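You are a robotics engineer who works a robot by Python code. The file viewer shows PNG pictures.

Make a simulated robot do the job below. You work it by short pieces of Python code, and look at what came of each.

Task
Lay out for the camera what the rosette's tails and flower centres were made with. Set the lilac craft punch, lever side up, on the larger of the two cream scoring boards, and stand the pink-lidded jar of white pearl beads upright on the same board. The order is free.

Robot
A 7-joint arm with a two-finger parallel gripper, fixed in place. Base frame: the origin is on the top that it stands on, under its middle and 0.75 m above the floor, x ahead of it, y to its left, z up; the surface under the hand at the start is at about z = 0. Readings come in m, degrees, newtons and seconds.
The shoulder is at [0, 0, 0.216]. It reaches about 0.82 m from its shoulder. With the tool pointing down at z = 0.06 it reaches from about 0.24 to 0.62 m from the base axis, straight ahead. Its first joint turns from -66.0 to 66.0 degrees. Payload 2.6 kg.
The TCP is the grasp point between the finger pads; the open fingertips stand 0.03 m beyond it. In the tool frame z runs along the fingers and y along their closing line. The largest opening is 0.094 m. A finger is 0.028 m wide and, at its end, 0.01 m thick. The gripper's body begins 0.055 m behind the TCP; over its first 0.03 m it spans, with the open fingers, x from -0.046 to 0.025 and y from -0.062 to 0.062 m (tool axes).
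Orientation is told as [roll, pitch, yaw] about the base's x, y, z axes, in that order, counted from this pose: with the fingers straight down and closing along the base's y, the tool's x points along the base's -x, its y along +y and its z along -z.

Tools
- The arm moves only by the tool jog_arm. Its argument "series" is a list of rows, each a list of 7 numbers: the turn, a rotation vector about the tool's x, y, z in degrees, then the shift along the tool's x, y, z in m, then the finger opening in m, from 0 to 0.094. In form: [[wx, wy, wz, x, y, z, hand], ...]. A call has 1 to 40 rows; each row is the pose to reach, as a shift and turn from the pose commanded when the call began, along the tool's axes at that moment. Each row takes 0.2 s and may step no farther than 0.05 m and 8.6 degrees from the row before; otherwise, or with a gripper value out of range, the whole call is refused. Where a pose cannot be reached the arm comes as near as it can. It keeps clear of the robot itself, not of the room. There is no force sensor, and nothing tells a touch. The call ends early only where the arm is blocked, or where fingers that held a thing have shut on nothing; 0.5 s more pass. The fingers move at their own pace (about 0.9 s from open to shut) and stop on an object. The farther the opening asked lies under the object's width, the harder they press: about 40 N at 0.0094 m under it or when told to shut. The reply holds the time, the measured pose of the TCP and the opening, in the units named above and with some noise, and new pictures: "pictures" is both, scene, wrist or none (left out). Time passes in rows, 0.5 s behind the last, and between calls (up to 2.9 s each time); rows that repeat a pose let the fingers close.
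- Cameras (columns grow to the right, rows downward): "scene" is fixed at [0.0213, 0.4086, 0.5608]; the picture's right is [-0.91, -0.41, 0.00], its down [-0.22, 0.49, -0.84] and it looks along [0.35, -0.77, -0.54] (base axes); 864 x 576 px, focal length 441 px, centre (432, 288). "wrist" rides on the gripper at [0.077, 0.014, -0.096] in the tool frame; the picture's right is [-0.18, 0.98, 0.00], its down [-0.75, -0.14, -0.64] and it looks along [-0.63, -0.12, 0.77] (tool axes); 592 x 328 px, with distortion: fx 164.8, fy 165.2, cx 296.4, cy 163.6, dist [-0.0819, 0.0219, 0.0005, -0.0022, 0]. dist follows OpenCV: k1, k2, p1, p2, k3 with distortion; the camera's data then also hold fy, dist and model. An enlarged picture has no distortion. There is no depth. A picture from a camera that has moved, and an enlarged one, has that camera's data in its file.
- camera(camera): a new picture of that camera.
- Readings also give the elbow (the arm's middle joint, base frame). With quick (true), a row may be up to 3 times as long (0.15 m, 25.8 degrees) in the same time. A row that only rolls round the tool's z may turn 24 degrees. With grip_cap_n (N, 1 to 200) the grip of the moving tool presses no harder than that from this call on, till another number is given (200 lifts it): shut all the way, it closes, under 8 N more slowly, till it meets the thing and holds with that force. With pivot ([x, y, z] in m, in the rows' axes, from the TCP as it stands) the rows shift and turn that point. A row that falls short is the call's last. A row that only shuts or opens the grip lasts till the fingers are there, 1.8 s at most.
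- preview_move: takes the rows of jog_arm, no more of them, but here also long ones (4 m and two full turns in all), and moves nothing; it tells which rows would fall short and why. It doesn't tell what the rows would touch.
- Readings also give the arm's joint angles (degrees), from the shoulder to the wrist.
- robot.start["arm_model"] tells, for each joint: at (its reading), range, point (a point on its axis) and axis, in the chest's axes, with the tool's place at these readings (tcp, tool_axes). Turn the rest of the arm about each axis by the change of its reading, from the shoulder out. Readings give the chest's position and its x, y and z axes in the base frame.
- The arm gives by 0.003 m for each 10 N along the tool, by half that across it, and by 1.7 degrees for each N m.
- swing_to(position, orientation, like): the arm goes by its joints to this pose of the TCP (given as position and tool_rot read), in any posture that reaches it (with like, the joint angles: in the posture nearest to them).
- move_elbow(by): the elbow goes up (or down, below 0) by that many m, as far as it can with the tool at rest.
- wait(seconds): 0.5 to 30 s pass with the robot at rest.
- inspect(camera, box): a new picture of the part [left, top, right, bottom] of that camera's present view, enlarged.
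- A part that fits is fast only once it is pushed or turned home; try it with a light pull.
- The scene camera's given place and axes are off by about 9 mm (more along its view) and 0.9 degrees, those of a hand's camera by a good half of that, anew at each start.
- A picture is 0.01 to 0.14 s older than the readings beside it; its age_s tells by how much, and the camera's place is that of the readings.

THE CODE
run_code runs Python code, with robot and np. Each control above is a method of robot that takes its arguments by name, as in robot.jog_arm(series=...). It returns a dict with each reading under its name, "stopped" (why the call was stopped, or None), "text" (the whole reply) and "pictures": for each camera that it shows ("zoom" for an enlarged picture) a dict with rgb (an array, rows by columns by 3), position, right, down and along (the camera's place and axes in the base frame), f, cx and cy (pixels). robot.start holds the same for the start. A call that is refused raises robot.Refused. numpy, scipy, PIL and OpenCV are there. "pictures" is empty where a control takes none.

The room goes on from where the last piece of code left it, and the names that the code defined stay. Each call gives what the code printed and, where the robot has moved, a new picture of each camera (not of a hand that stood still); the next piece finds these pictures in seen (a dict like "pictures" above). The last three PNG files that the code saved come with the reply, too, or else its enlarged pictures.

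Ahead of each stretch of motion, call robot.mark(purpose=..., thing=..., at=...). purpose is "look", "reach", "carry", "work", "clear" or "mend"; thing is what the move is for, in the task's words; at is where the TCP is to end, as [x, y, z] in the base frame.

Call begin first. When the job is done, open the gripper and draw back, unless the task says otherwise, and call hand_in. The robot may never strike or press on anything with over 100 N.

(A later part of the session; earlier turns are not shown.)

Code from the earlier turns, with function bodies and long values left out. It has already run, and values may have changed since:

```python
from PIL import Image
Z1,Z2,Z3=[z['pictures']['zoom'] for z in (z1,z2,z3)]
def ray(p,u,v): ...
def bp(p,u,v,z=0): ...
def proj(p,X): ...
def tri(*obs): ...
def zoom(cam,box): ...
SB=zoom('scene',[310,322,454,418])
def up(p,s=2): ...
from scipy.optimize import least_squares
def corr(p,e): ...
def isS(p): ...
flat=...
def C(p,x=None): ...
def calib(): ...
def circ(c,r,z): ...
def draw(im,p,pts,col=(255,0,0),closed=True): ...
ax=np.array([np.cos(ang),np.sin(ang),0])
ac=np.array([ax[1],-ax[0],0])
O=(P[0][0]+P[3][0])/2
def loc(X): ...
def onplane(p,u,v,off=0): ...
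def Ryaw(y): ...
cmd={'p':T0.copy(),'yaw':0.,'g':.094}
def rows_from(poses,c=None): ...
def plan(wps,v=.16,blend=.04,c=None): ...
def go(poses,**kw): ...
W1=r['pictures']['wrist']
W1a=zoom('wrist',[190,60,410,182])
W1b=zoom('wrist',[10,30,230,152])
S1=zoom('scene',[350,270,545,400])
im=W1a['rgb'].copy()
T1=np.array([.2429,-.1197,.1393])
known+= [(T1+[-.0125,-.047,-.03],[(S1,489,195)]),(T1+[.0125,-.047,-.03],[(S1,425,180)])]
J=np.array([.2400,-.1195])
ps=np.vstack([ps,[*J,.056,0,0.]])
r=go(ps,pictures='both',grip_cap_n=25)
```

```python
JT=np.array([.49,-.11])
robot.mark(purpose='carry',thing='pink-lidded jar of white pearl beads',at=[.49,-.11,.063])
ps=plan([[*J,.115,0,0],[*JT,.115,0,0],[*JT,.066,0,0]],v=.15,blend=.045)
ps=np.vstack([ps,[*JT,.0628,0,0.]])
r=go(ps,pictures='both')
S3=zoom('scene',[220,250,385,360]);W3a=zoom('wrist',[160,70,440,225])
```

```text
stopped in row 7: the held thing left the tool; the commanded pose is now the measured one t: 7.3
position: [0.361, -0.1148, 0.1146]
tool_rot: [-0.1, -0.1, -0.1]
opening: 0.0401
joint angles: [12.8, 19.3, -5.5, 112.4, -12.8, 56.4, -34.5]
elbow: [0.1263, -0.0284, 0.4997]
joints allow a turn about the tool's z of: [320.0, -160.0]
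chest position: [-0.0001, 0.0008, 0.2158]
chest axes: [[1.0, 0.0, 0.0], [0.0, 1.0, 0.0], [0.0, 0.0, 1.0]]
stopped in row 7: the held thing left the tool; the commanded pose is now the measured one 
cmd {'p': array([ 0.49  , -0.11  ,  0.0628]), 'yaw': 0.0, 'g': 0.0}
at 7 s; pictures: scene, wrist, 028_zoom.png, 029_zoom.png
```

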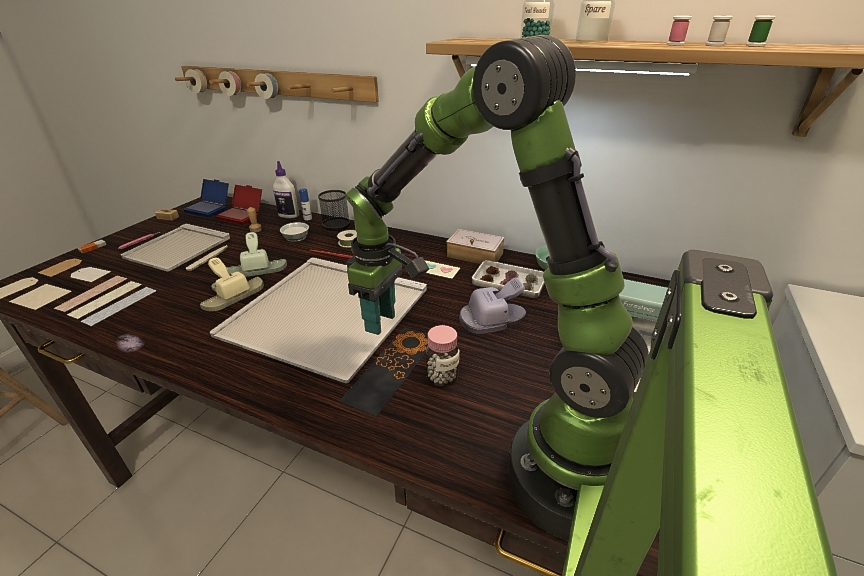

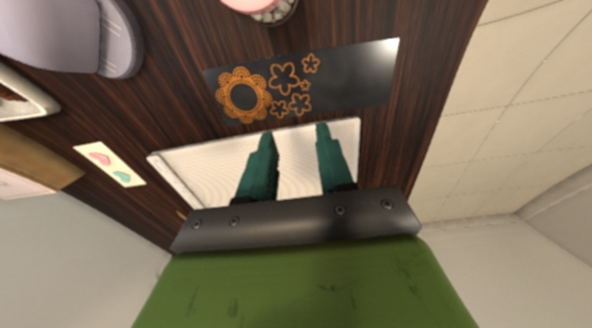

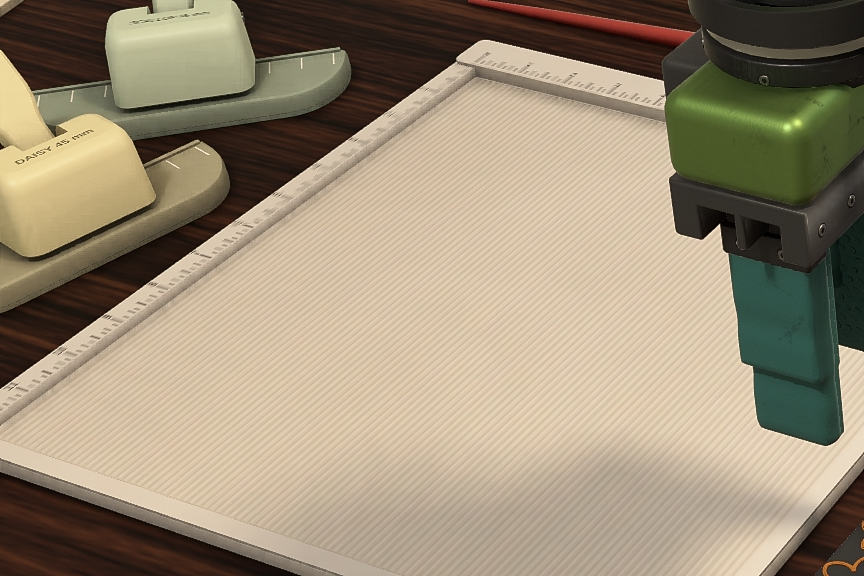

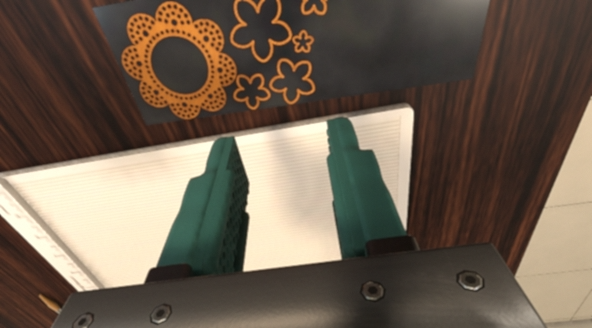

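```python
cmd.update(p=np.array(r['position']),yaw=0.,g=.040)
S4=zoom('scene',[380,305,524,401]);W4=zoom('wrist',[190,0,340,83]);S4b=zoom('scene',[325,245,490,355])
Image.fromarray(np.hstack([Z2['rgb'][60:540,220:560],S4['rgb'][60:540,220:560]])).resize((1360,960),Image.BICUBIC).save('a.png');Image.fromarray(up(W4)).save('b.png');Image.fromarray(S4b['rgb']).save('c.png')
print(ps);print(seen['wrist']['position'],r['pictures']['wrist']['position'])
```

```text
[[ 0.24   -0.1195  0.063   0.      0.    ]
 [ 0.24   -0.1195  0.0842  0.      0.    ]
 [ 0.252  -0.119   0.1081  0.      0.    ]
 [ 0.279  -0.118   0.1148  0.      0.    ]
 [ 0.3072 -0.1169  0.115   0.      0.    ]
 [ 0.3354 -0.1159  0.115   0.      0.    ]
 [ 0.3635 -0.1148  0.115   0.      0.    ]
 [ 0.3917 -0.1137  0.115   0.      0.    ]
 [ 0.4198 -0.1127  0.115   0.      0.    ]
 [ 0.448  -0.1116  0.115   0.      0.    ]
 [ 0.4756 -0.1105  0.1104  0.      0.    ]
 [ 0.49   -0.11    0.0885  0.      0.    ]
 [ 0.49   -0.11    0.0716  0.      0.    ]
 [ 0.49   -0.11    0.066   0.      0.    ]
 [ 0.49   -0.11    0.0628  0.      0.    ]]
[ 0.2856 -0.1015  0.2104] [ 0.2844 -0.0999  0.2104]
at 8 s; pictures: a.png, b.png, c.png
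```

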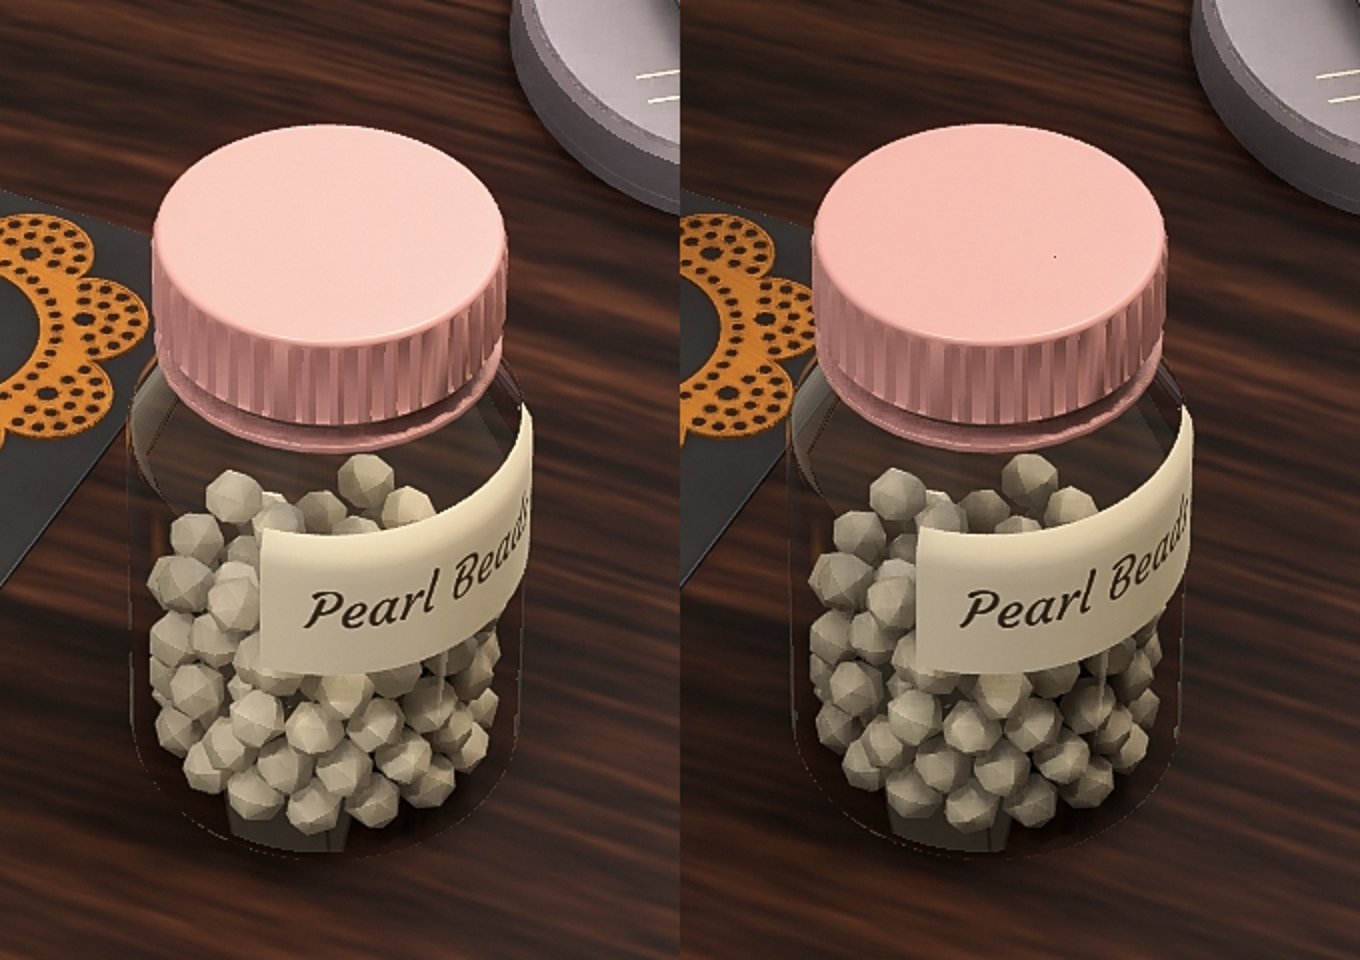

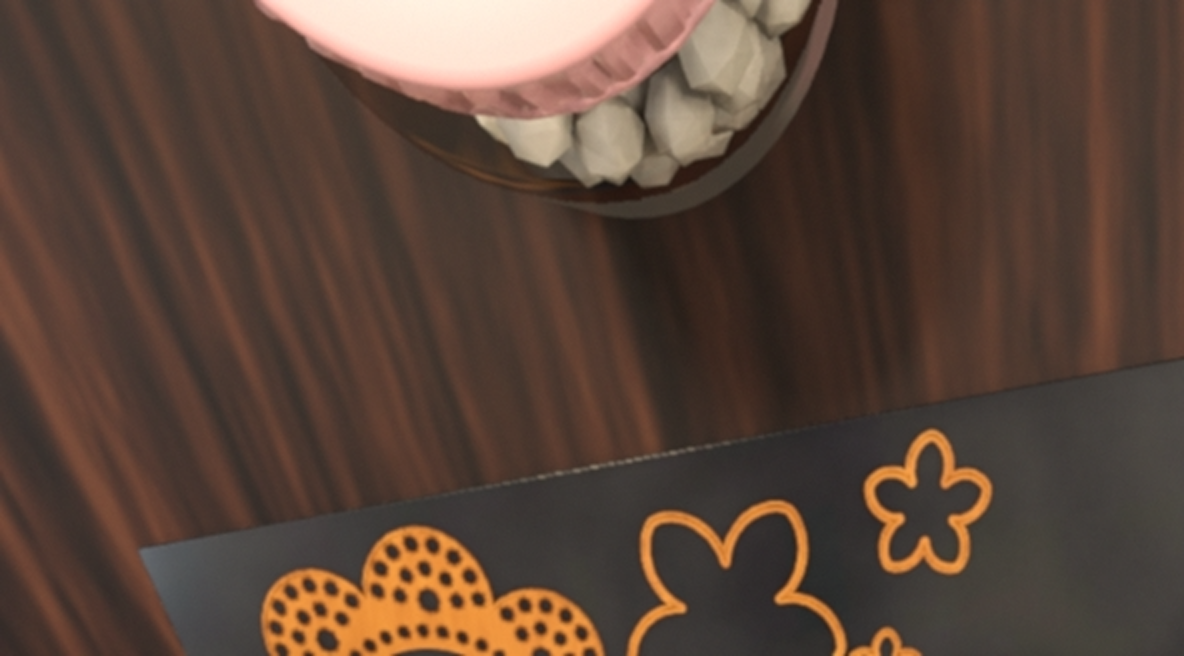

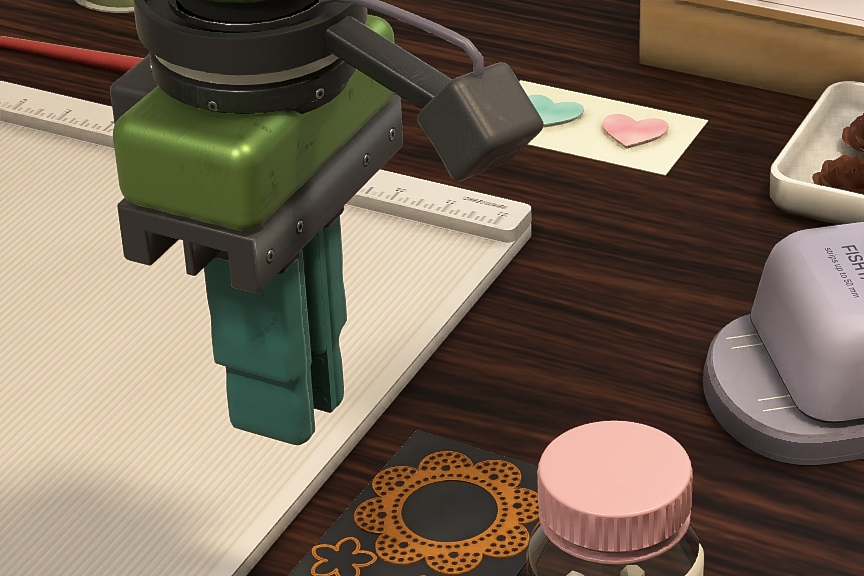

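```python
def go(poses,**kw):
    r=robot.jog_arm(series=rows_from(poses),**kw)
    q=poses[-1]
    if r['stopped']: cmd.update(p=np.array(r['position']),yaw=r['tool_rot'][2],g=float(q[4]))
    else: cmd.update(p=np.array(q[:3],float),yaw=float(q[3]),g=float(q[4]))
    print(r['stopped'],r['text'],'\ncmd',cmd);return r
dJ=bp(C(S4),375,175.5,.096)-bp(C(Z2),385,176,.096);print(dJ,bp(C(S4),375,175.5,.096))
J=J+dJ[:2];print(J)
cmd.update(p=np.array([.3617,-.1149,.1145]),g=.094)
robot.mark(purpose='mend',thing='pink-lidded jar of white pearl beads',at=[float(J[0]),float(J[1]),.051])
ps=plan([[.315,-.116,.155,0,.094],[*J,.16,0,.094],[*J,.138,0,.094]],v=.13,blend=.03)
print(ps)
r=go(ps,pictures='both',grip_cap_n=200)
W5=zoom('wrist',[190,60,410,182])
im=W5['rgb'].copy()
for rr,z in [(.0244,.096),(.0285,.006),(.0285,.064)]: draw(im,C(W5),circ(J,rr,z),(0,255,0))
Image.fromarray(im).resize((1184,656),Image.BICUBIC).save('a.png')
```

```text
[0.0026 0.0011 0.    ] [ 0.2433 -0.1189  0.096 ]
[ 0.2426 -0.1184]
[[ 0.3569 -0.115   0.1187  0.      0.094 ]
 [ 0.3425 -0.1154  0.1312  0.      0.094 ]
 [ 0.3221 -0.1159  0.1463  0.      0.094 ]
 [ 0.2984 -0.1166  0.1552  0.      0.094 ]
 [ 0.2731 -0.1174  0.1579  0.      0.094 ]
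 [ 0.248  -0.1182  0.156   0.      0.094 ]
 [ 0.2426 -0.1184  0.1431  0.      0.094 ]
 [ 0.2426 -0.1184  0.138   0.      0.094 ]]
None t: 10.3
position: [0.2421, -0.1179, 0.1374]
tool_rot: [-0.1, 0.0, 0.0]
opening: 0.0939
joint angles: [16.6, -1.2, -9.4, 133.6, -15.0, 55.5, -40.7]
elbow: [0.019, -0.0095, 0.5245]
joints allow a turn about the tool's z of: [210.0, -130.0]
chest position: [-0.0001, 0.0008, 0.2158]
chest axes: [[1.0, 0.0, 0.0], [0.0, 1.0, 0.0], [0.0, 0.0, 1.0]] 
cmd {'p': array([ 0.2426, -0.1184,  0.138 ]), 'yaw': 0.0, 'g': 0.094}
at 10 s; pictures: scene, wrist, a.png
```

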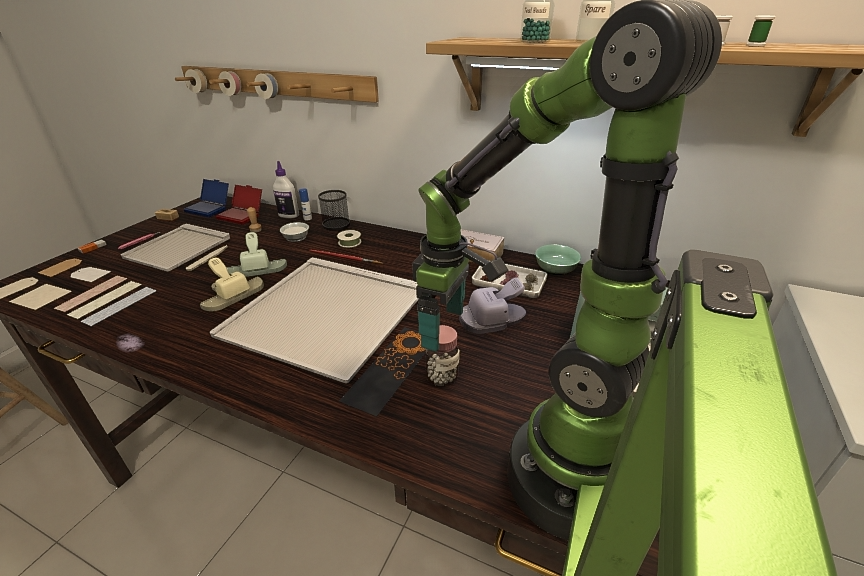

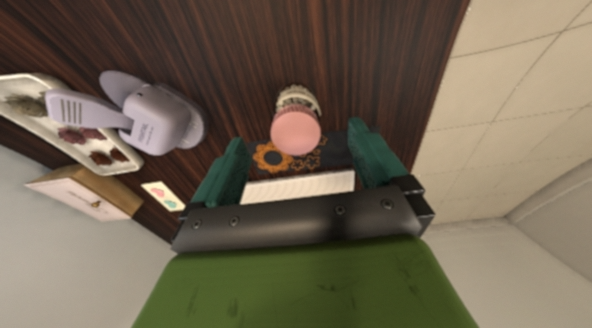

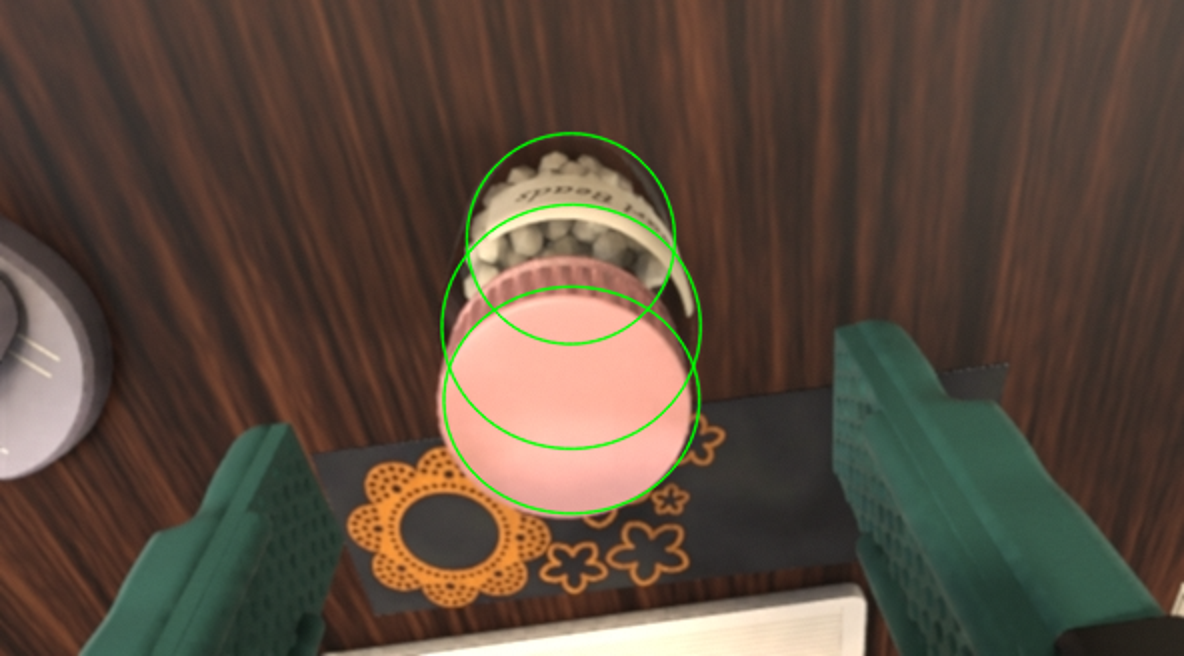

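```python
J=J+[.001,-.0007]
robot.mark(purpose='mend',thing='pink-lidded jar of white pearl beads',at=[float(J[0]),float(J[1]),.052])
ps=plan([[*J,.11,0,.088],[*J,.052,0,.076]],v=.11,blend=.02)
ps=np.vstack([ps,[*J,.052,0,0.]])
r=go(ps,pictures='both')
S6=zoom('scene',[375,305,519,401]);W6=zoom('wrist',[210,95,400,200])
```

```text
None t: 13.1
position: [0.2425, -0.1185, 0.0515]
tool_rot: [0.0, 0.3, -0.1]
opening: 0.0572
joint angles: [17.7, 13.6, -8.7, 138.2, -4.5, 33.0, -38.0]
elbow: [0.0935, -0.0368, 0.5115]
joints allow a turn about the tool's z of: [340.0, -160.0]
chest position: [-0.0001, 0.0008, 0.2158]
chest axes: [[1.0, 0.0, 0.0], [0.0, 1.0, 0.0], [0.0, 0.0, 1.0]] 
cmd {'p': array([ 0.2436, -0.1191,  0.052 ]), 'yaw': 0.0, 'g': 0.0}
at 13 s; pictures: scene, wrist, 038_zoom.png, 039_zoom.png
```

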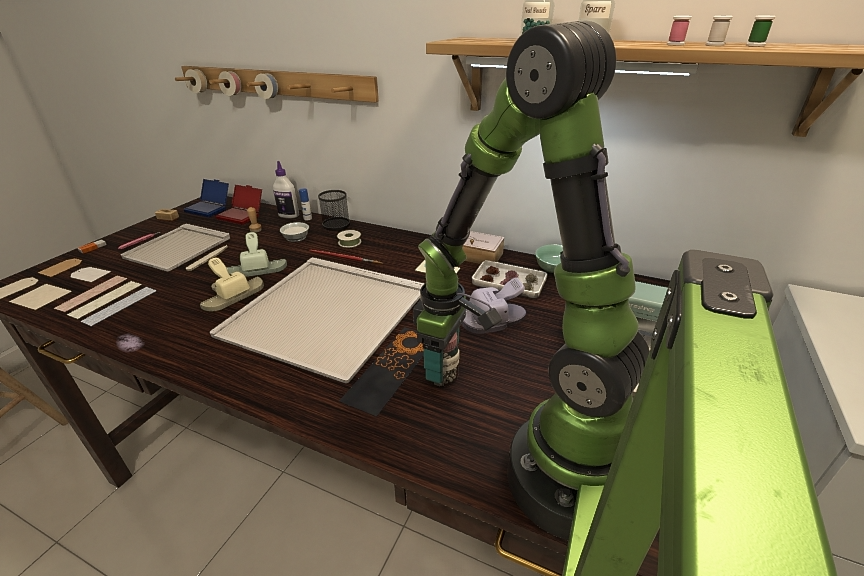

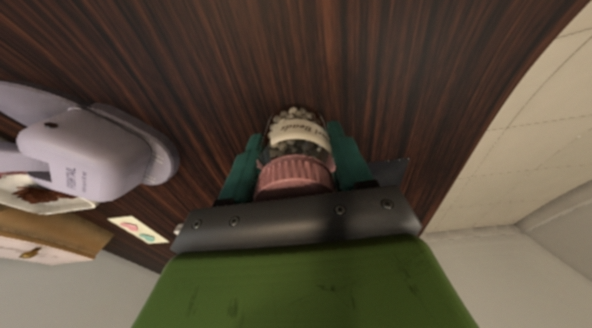

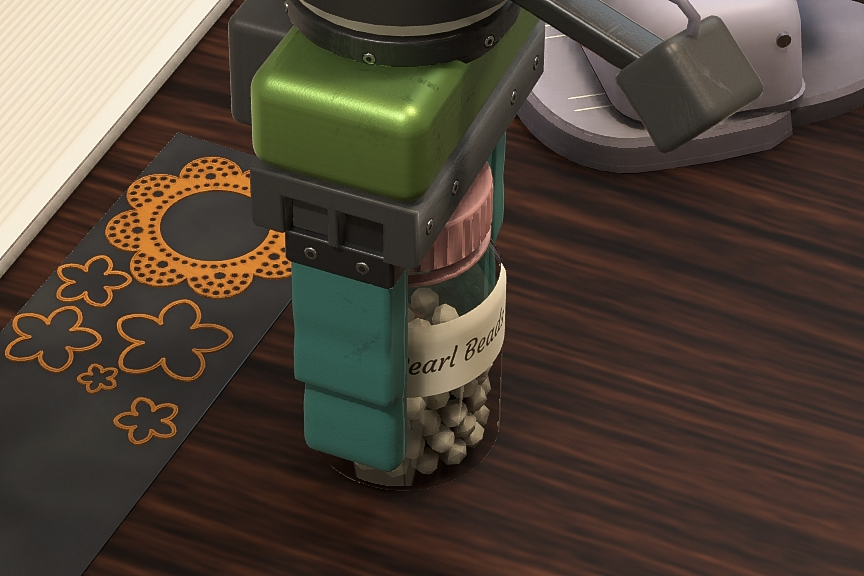

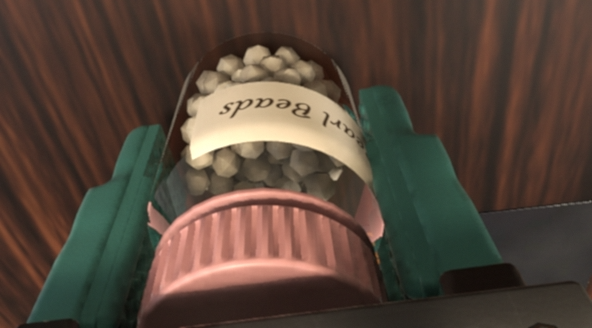

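```python
robot.mark(purpose='carry',thing='pink-lidded jar of white pearl beads',at=[.48,-.11,.059])
ps=np.array([[*J,z,0,0] for z in (.055,.061,.067)])
r=go(ps,pictures='both')
S7=zoom('scene',[375,305,519,401]);W7=zoom('wrist',[210,95,400,200])
```

```text
None t: 14.2
position: [0.242, -0.119, 0.0676]
tool_rot: [-0.1, 0.3, 0.0]
opening: 0.0572
joint angles: [17.2, 10.6, -9.2, 137.7, -6.7, 37.0, -38.1]
elbow: [0.0811, -0.0303, 0.5164]
joints allow a turn about the tool's z of: [340.0, -150.0]
chest position: [-0.0001, 0.0008, 0.2158]
chest axes: [[1.0, 0.0, 0.0], [0.0, 1.0, 0.0], [0.0, 0.0, 1.0]] 
cmd {'p': array([ 0.2436, -0.1191,  0.067 ]), 'yaw': 0.0, 'g': 0.0}
at 14 s; pictures: scene, wrist, 042_zoom.png, 043_zoom.png
```

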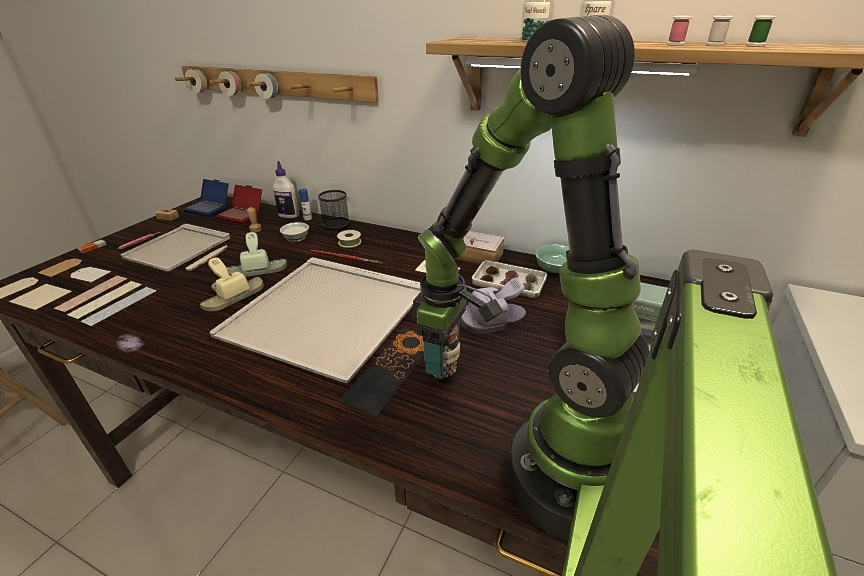

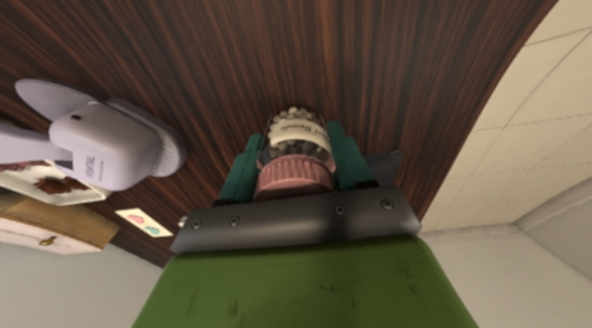

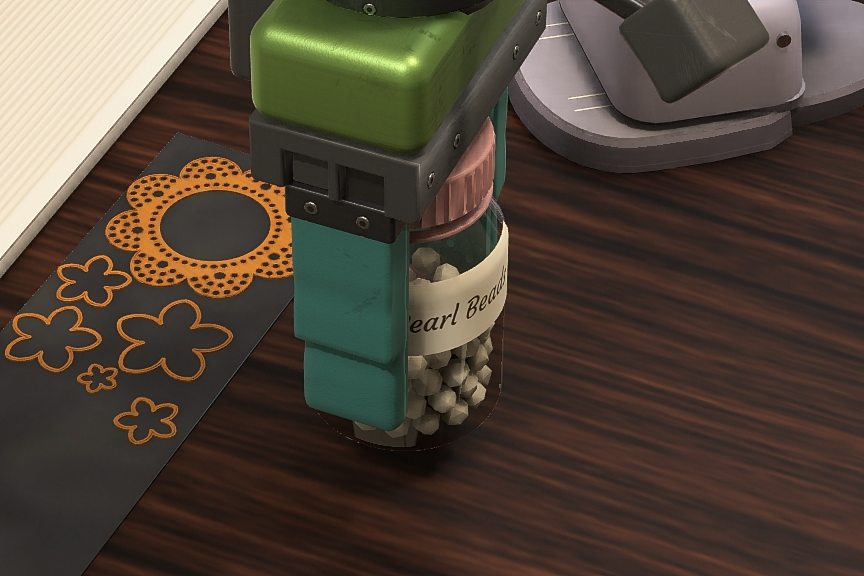

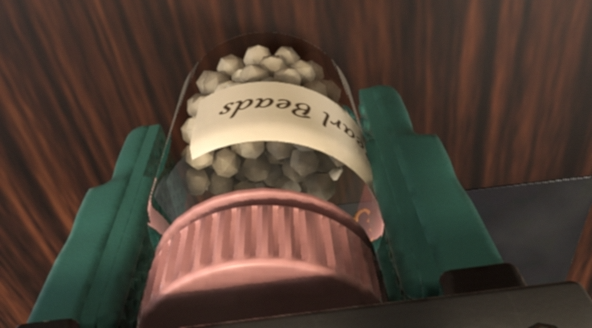

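```python
JT=np.array([.48,-.11])
robot.mark(purpose='carry',thing='pink-lidded jar of white pearl beads',at=[.48,-.11,.059])
ps=plan([[.27,-.118,.088,0,0],[*JT,.088,0,0],[*JT,.062,0,0]],v=.12,blend=.03)
ps=np.vstack([ps,[*JT,.0588,0,0.]])
r=go(ps,pictures='both')
S8=zoom('scene',[245,270,389,366]);W8=zoom('wrist',[210,95,400,200])
```

```text
None t: 17.1
position: [0.4787, -0.1094, 0.061]
tool_rot: [-0.1, 0.3, -0.1]
opening: 0.0572
joint angles: [9.4, 42.5, -5.2, 84.9, -12.5, 61.9, -32.3]
elbow: [0.2247, -0.0388, 0.4266]
joints allow a turn about the tool's z of: [290.0, -160.0]
chest position: [-0.0001, 0.0008, 0.2158]
chest axes: [[1.0, 0.0, 0.0], [0.0, 1.0, 0.0], [0.0, 0.0, 1.0]] 
cmd {'p': array([ 0.48  , -0.11  ,  0.0588]), 'yaw': 0.0, 'g': 0.0}
at 17 s; pictures: scene, wrist, 046_zoom.png, 047_zoom.png
```

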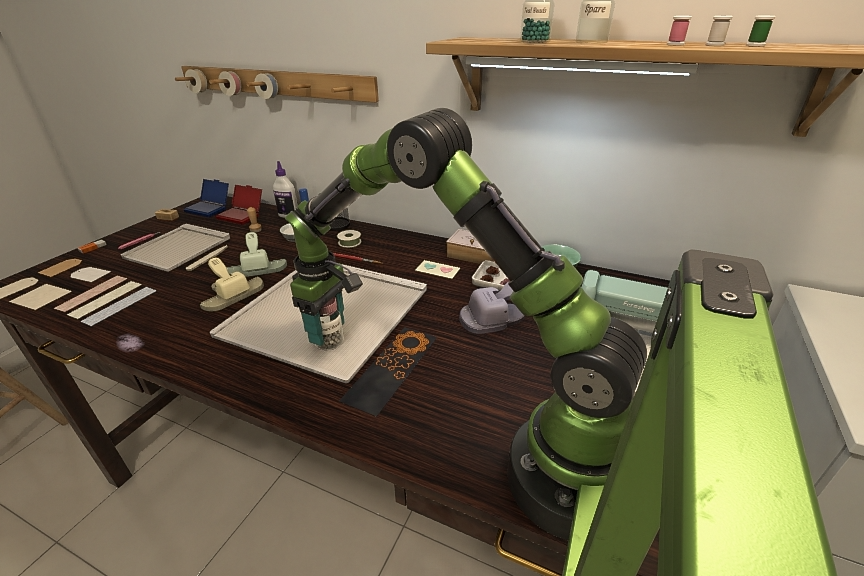

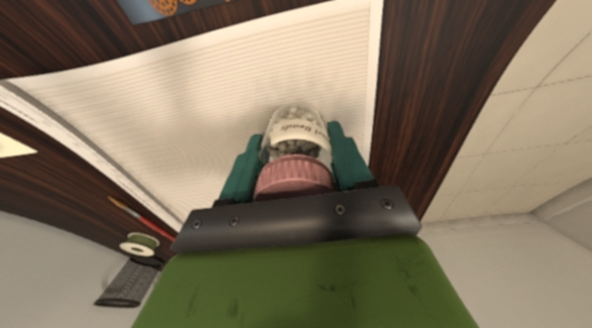

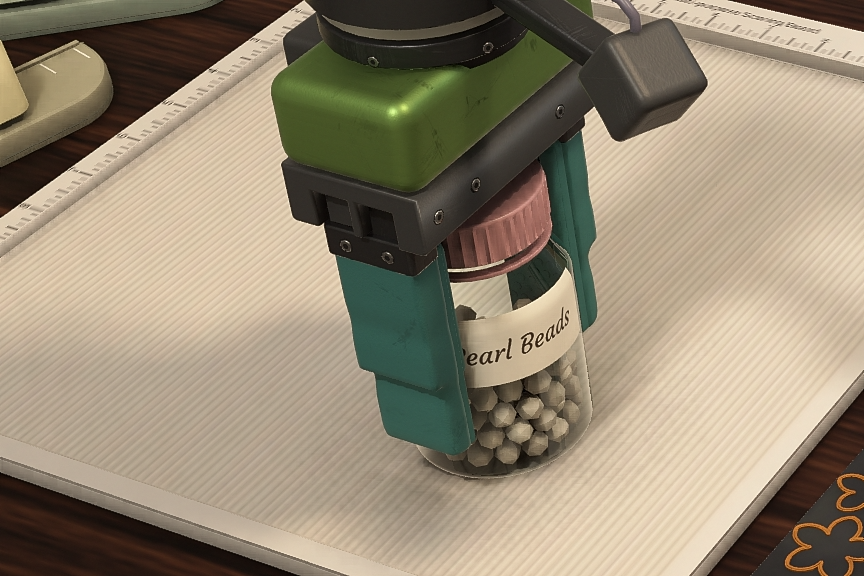

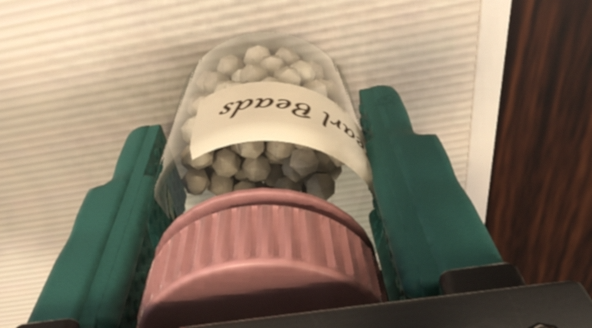

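```python
robot.mark(purpose='clear',thing='pink-lidded jar of white pearl beads',at=[.48,-.11,.059])
r=go(np.array([[*JT,.0588,0,.094]]))
assert r['opening']>.085
PG=(O+.046*ax+.003*ac)[:2]
robot.mark(purpose='reach',thing='lilac craft punch',at=[float(PG[0]),float(PG[1]),.048])
ps=plan([[*JT,.172,0,.094],[*PG,.155,35.5,.094],[*PG,.108,35.5,.094]],v=.17,blend=.045)
r=go(ps,pictures='both')
W9=zoom('wrist',[170,20,450,175]);W9b=zoom('wrist',[220,75,380,164]);S9=zoom('scene',[420,250,564,346])
Image.fromarray(up(W9)).save('a.png');Image.fromarray(up(W9b)).save('b.png');Image.fromarray(S9['rgb']).save('c.png')
```

```text
None t: 18.1
position: [0.4789, -0.1103, 0.0589]
tool_rot: [0.0, 0.3, -0.1]
opening: 0.094
joint angles: [9.4, 42.6, -5.2, 85.0, -12.4, 61.7, -32.3]
elbow: [0.2273, -0.0388, 0.4265]
joints allow a turn about the tool's z of: [290.0, -160.0]
chest position: [-0.0001, 0.0008, 0.2158]
chest axes: [[1.0, 0.0, 0.0], [0.0, 1.0, 0.0], [0.0, 0.0, 1.0]] 
cmd {'p': array([ 0.48  , -0.11  ,  0.0588]), 'yaw': 0.0, 'g': 0.094}
None t: 21.8
position: [0.2222, -0.3144, 0.1094]
tool_rot: [-0.2, -0.1, 35.4]
opening: 0.094
joint angles: [46.4, 20.9, -9.8, 111.6, -10.1, 55.7, -108.9]
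elbow: [0.0891, -0.1006, 0.496]
joints allow a turn about the tool's z of: [360.0, -70.0]
chest position: [-0.0001, 0.0008, 0.2158]
chest axes: [[1.0, 0.0, 0.0], [0.0, 1.0, 0.0], [0.0, 0.0, 1.0]] 
cmd {'p': array([ 0.2232, -0.3138,  0.108 ]), 'yaw': 35.5, 'g': 0.094}
at 22 s; pictures: scene, wrist, a.png, b.png, c.png
```

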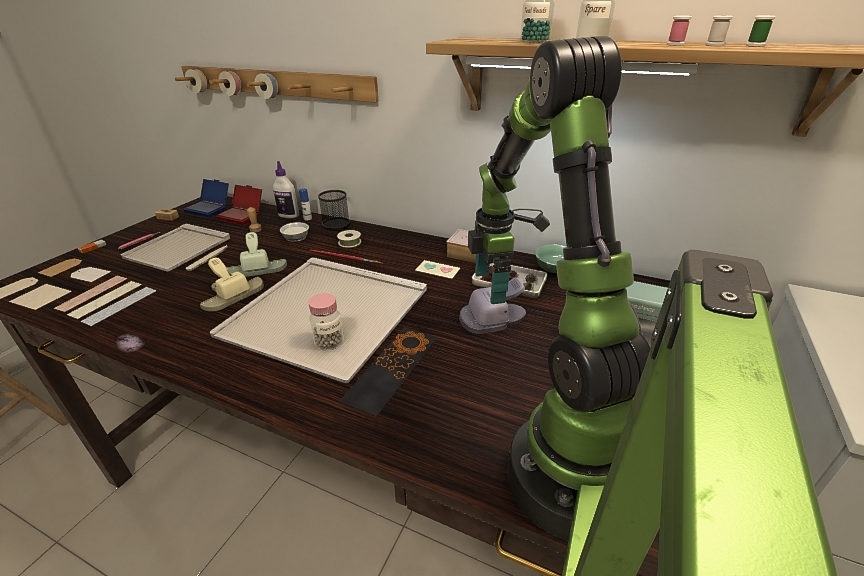

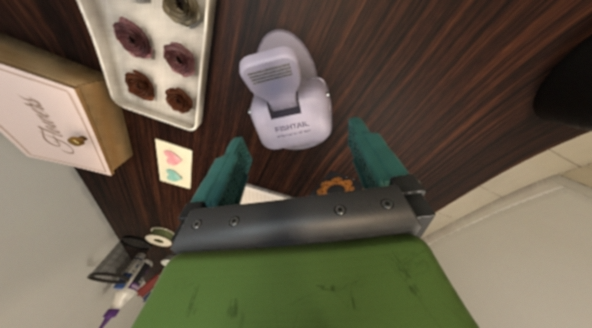

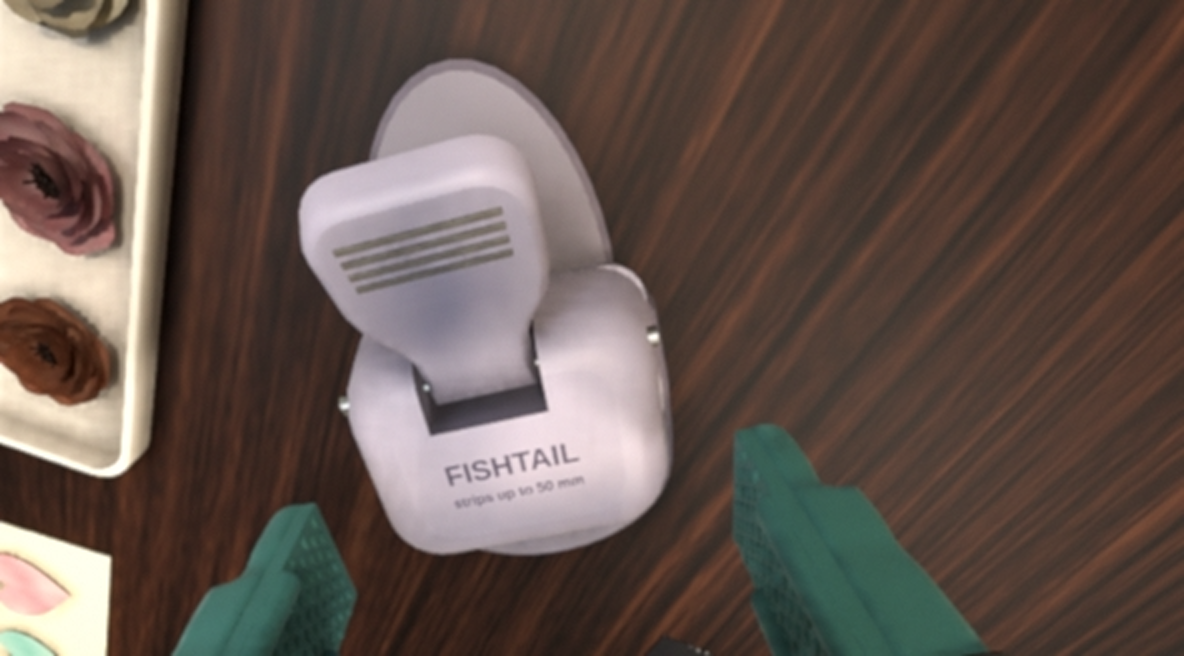

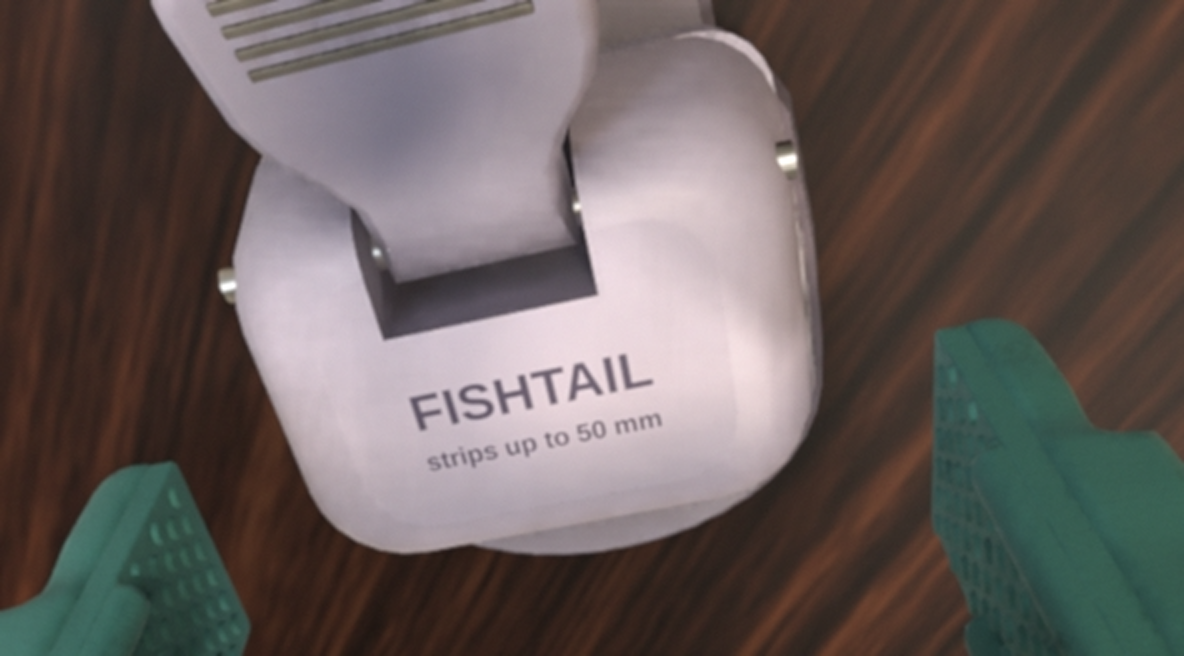

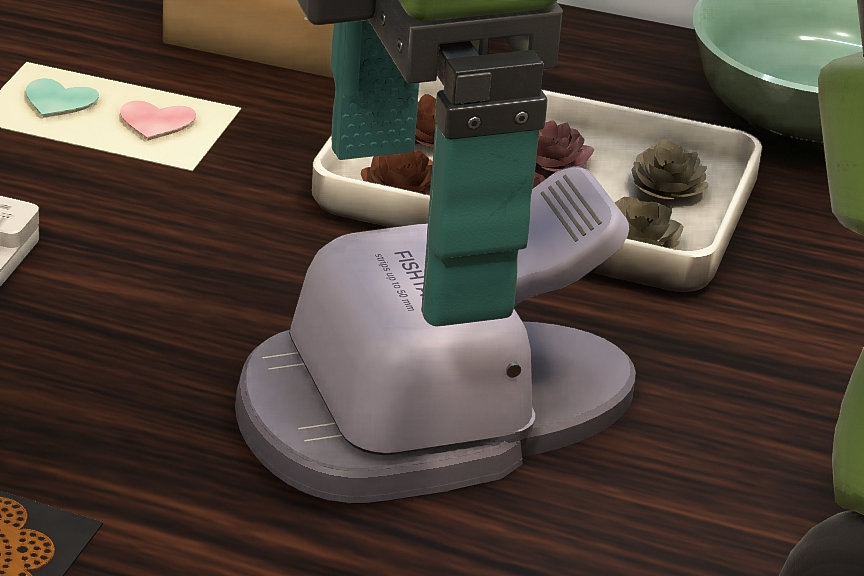

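```python
print(W9['position'],seen['wrist']['position'])
for n,a,b in [('pin',(513,310),(797,157)),('notchN',(465,233),(597,294)),('notchF',(433,186),(384,340)),('F',(408,190),(410,398)),('s',(377,195),(428,464))]:
    X,e=tri((C(Z1),*a),(C(W9b),b[0]/2,b[1]/2));print(n,X,loc(X),e[0])
for z,a,b in [(.042,(797,157),(219,287)),(.058,(597,294),(384,340))]:
    A=bp(C(W9b),a[0]/2,a[1]/2,z);B=bp(C(W9b),b[0]/2,b[1]/2,z);d=A-B
    print(loc(A),loc(B),loc((A+B)/2),np.degrees(np.arctan2(d[1],d[0]))-90)
print('tail',loc(bp(C(W9),450/2,59/2,.008)),'side',loc(bp(C(W9b),820/2,330/2,.012)),loc(bp(C(W9b),804/2,260/2,.017)))
print('fingers',loc(bp(C(W9b),175/2,463/2,.0785)),loc(bp(C(W9b),936/2,331/2,.0785)),loc(bp(C(W9b),250/2,628/2,.0785)),loc(bp(C(W9b),933/2,520/2,.0785)))
print('tcp',loc(cmd['p']))
```

```text
[ 0.1509 -0.345   0.2053] [ 0.1509 -0.345   0.2053]
pin [ 0.1812 -0.2969  0.0425] [0.0704 0.0411 0.0425] 0.0006381042396859566
notchN [ 0.205  -0.3159  0.0554] [0.0621 0.0119 0.0554] 0.0002946730484731623
notchF [ 0.2238 -0.3399  0.055 ] [ 0.0607 -0.0186  0.055 ] 0.00046660326552919217
F [ 0.2307 -0.3336  0.0552] [ 0.0514 -0.0174  0.0552] 0.0006151485149922109
s [ 0.2401 -0.3273  0.0546] [ 0.0401 -0.0178  0.0546] 0.0004336221198025858
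[0.0708 0.0415 0.042 ] [ 0.0681 -0.043   0.042 ] [ 0.0695 -0.0008  0.042 ] 37.33270342165618
[0.0634 0.0122 0.058 ] [ 0.0624 -0.0175  0.058 ] [ 0.0629 -0.0026  0.058 ] 37.480279299718745
tail [0.1318 0.0013 0.008 ] side [0.0305 0.0476 0.012 ] [0.0458 0.0449 0.017 ]
fingers [ 0.0599 -0.0433  0.0785] [0.0601 0.0515 0.0785] [ 0.0326 -0.0434  0.0785] [0.0334 0.0515 0.0785]
tcp [0.046 0.003 0.108]
at 22 s; pictures: none, as the robot has not moved
```

```python
h=lambda p,u,v:(p,u/2-.25,v/2-.25)
feat={ # name: (init a,w,z), [(side,obs)]
'pin':((.07,.042,.042),[(1,(Z1,513,310)),(1,h(W9b,797,157)),(-1,h(W9b,219,287)),(1,h(W1b,666,337))]),
'notch':((.061,.015,.055),[(1,(Z1,465,233)),(-1,(Z1,433,186)),(1,h(W9b,597,294)),(-1,h(W9b,384,340)),(1,h(W1b,639,473)),(-1,h(W1b,618,559))]),
'go':((0,.025,.012),[(1,(Z1,304,381)),(-1,(Z1,262,297)),(1,h(W1b,993,511)),(-1,h(W1b,936,616))]),
'gi':((0,.018,.012),[(1,(Z1,298,368)),(-1,(Z1,268,309)),(1,h(W1b,986,527)),(-1,h(W1b,943,602))]),
'gr':((.11,.015,.08),[(1,(Z1,600,164)),(-1,(Z1,564,116)),(1,h(W9,501,210)),(-1,h(W9,334,253)),(1,h(W1b,257,362)),(-1,h(W1b,264,480))]),
'gr2':((.095,.015,.07),[(1,(Z1,576,181)),(-1,(Z1,541,134)),(1,h(W9,512,252)),(-1,h(W9,357,291)),(1,h(W1b,344,380)),(-1,h(W1b,343,492))])}
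names=list(feat)
def V(p,x):
    q=C(p)
    if p is Z1: q['position']=q['position']+x[2:5]
    if p is W1b: q['position']=q['position']+x[5:8]
    return q
def frame(x):
    a=np.radians(x[1]-180);A=np.array([np.cos(a),np.sin(a),0]);B=np.array([A[1],-A[0],0]);return O+.046*ax+x[0]*ac,A,B
def res(x):
    c,A,B=frame(x);r=[x[2:5]/.003,x[5:8]/.002]
    for i,n in enumerate(names):
        a,w,z=x[8+3*i:11+3*i]
        for s,(p,u,v) in feat[n][1]: r.append(proj(V(p,x),c+(a-.046)*A+s*w*B+[0,0,z])[0]-[u,v])
    return np.concatenate(r)
s=least_squares(res,np.r_[0,37,np.zeros(6),np.concatenate([feat[n][0] for n in names])],x_scale='jac');x=s.x
print(s.cost,x[:8]);[print(n,x[8+3*i:11+3*i]) for i,n in enumerate(names)]
c,A,B=frame(x);l2=lambda X:np.array([(X-c)@A,(X-c)@B,X[2]])
print(c)
for q,zs in [((450,385),(.014,.016,.018)),((385,393),(.016,)),((520,372),(.016,)),((470,422),(0,)),((520,407),(0,)),((340,372),(.016,))]:
    print(q,[l2(bp(V(Z1,x),*q,z)) for z in zs])
for q in [(804,260),(820,330),(815,260)]: print(q,[l2(bp(C(W9b),q[0]/2,q[1]/2,z)) for z in (0,.008,.016,.03,.04)])
print('w1b skirt',[l2(bp(V(W1b,x),850/2,362/2,z)) for z in (.014,.016,.018)])
print('fingers',[l2(bp(C(W9b),u/2,v/2,.0785)) for u,v in [(175,463),(936,331),(250,628),(933,520)]],l2(cmd['p']))
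W9c=zoom('wrist',[280,70,380,125]);Image.fromarray(up(W9c)).save('a.png')
Image.fromarray(Z1['rgb'][140:460,220:660]).resize((1320,960),Image.BICUBIC).save('b.png')
```

```text
50.14279204499972 [-0.0016 37.7603 -0.0011  0.0006  0.0002 -0.0007 -0.0011  0.0001]
pin [0.0693 0.0427 0.0411]
notch [0.0618 0.0151 0.0555]
go [0.0035 0.0251 0.0111]
gi [0.0036 0.0178 0.0111]
gr [0.1082 0.0157 0.0768]
gr2 [0.1004 0.0156 0.0711]
[ 0.2259 -0.3175  0.    ]
(450, 385) [array([0.0031, 0.0429, 0.014 ]), array([0.0021, 0.0453, 0.016 ]), array([0.001 , 0.0478, 0.018 ])]
(385, 393) [array([-0.0206,  0.0442,  0.016 ])]
(520, 372) [array([0.0276, 0.0443, 0.016 ])]
(470, 422) [array([0.0098, 0.047 , 0.    ])]
(520, 407) [array([0.0294, 0.0434, 0.    ])]
(340, 372) [array([-0.0315,  0.0294,  0.016 ])]
(804, 260) [array([-0.0092,  0.0484,  0.    ]), array([-0.0058,  0.0475,  0.008 ]), array([-0.0024,  0.0466,  0.016 ]), array([0.0035, 0.045 , 0.03  ]), array([0.0077, 0.0438, 0.04  ])]
(820, 330) [array([-0.0233,  0.05  ,  0.    ]), array([-0.0194,  0.0491,  0.008 ]), array([-0.0154,  0.0481,  0.016 ]), array([-0.0086,  0.0464,  0.03  ]), array([-0.0037,  0.0451,  0.04  ])]
(815, 260) [array([-0.0096,  0.0503,  0.    ]), array([-0.0062,  0.0493,  0.008 ]), array([-0.0028,  0.0483,  0.016 ]), array([0.0031, 0.0466, 0.03  ]), array([0.0074, 0.0454, 0.04  ])]
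w1b skirt [array([0.0007, 0.0449, 0.014 ]), array([-0.    ,  0.0463,  0.016 ]), array([-0.0008,  0.0478,  0.018 ])]
fingers [array([ 0.0155, -0.0411,  0.0785]), array([0.012 , 0.0536, 0.0785]), array([-0.0117, -0.0423,  0.0785]), array([-0.0147,  0.0526,  0.0785])] [-0.0002  0.0046  0.108 ]
at 22 s; pictures: a.png, b.png
```

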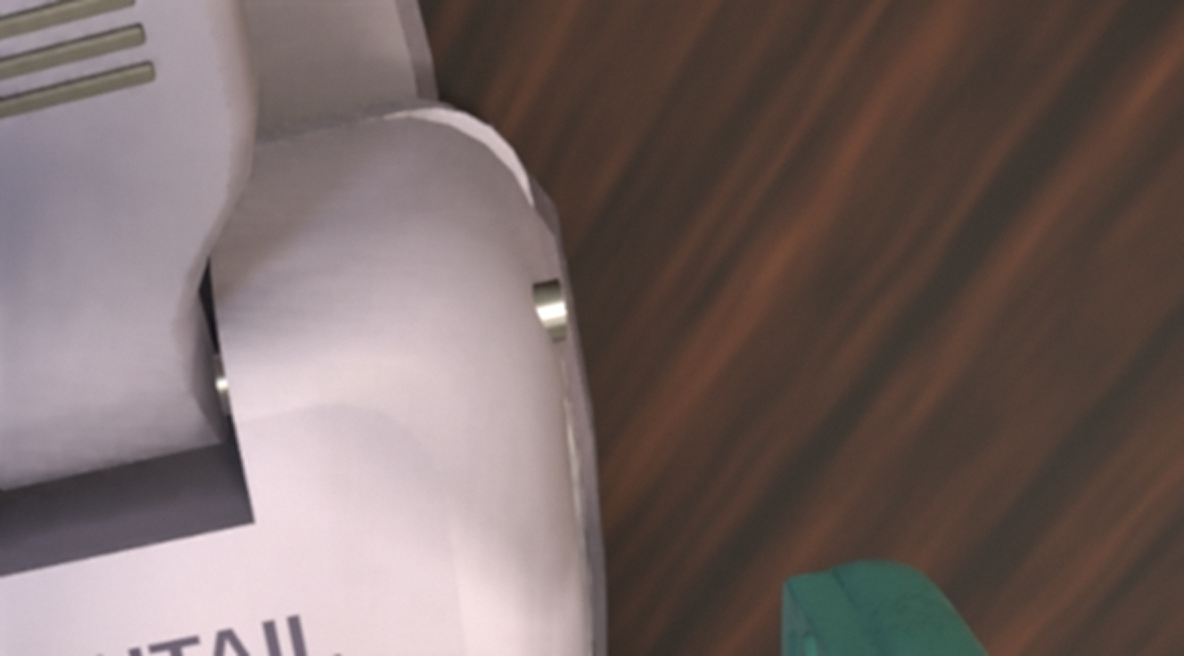

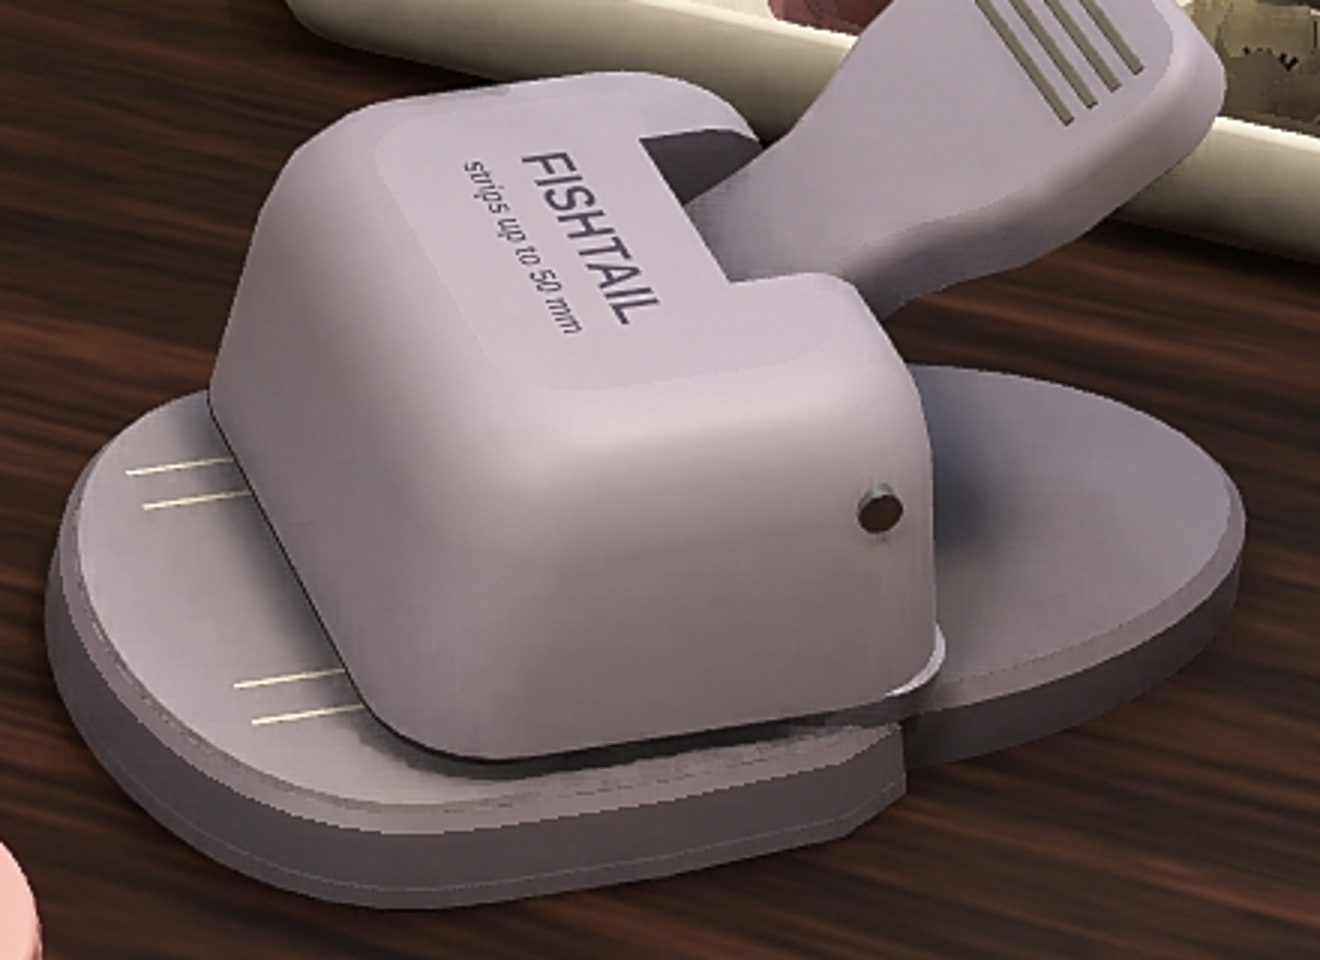

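```python
PG=(c+.004*A-.0008*B)[:2];YW=37.7
robot.mark(purpose='reach',thing='lilac craft punch',at=[float(PG[0]),float(PG[1]),.055])
ps=plan([[*PG,.094,YW,.094],[*PG,.055,YW,.094]],v=.07,blend=.006)
ps=np.vstack([ps,[*PG,.055,YW,0.]]);print(ps)
r=go(ps,pictures='both')
S10=zoom('scene',[420,250,564,346]);W10=zoom('wrist',[170,60,430,204])
```

```text
[[ 0.2232 -0.3153  0.1048 36.0054  0.094 ]
 [ 0.2232 -0.3197  0.095  37.395   0.094 ]
 [ 0.2232 -0.3206  0.0808 37.7     0.094 ]
 [ 0.2232 -0.3206  0.0664 37.7     0.094 ]
 [ 0.2232 -0.3206  0.0579 37.7     0.094 ]
 [ 0.2232 -0.3206  0.055  37.7     0.094 ]
 [ 0.2232 -0.3206  0.055  37.7     0.    ]]
None t: 24.6
position: [0.2225, -0.3208, 0.0557]
tool_rot: [-0.1, 0.0, 37.8]
opening: 0.0841
joint angles: [48.4, 28.3, -8.2, 112.1, -6.1, 46.4, -110.1]
elbow: [0.1097, -0.13, 0.4771]
joints allow a turn about the tool's z of: [360.0, -70.0]
chest position: [-0.0001, 0.0008, 0.2158]
chest axes: [[1.0, 0.0, 0.0], [0.0, 1.0, 0.0], [0.0, 0.0, 1.0]] 
cmd {'p': array([ 0.2232, -0.3206,  0.055 ]), 'yaw': 37.7, 'g': 0.0}
at 25 s; pictures: scene, wrist, 057_zoom.png, 058_zoom.png
```

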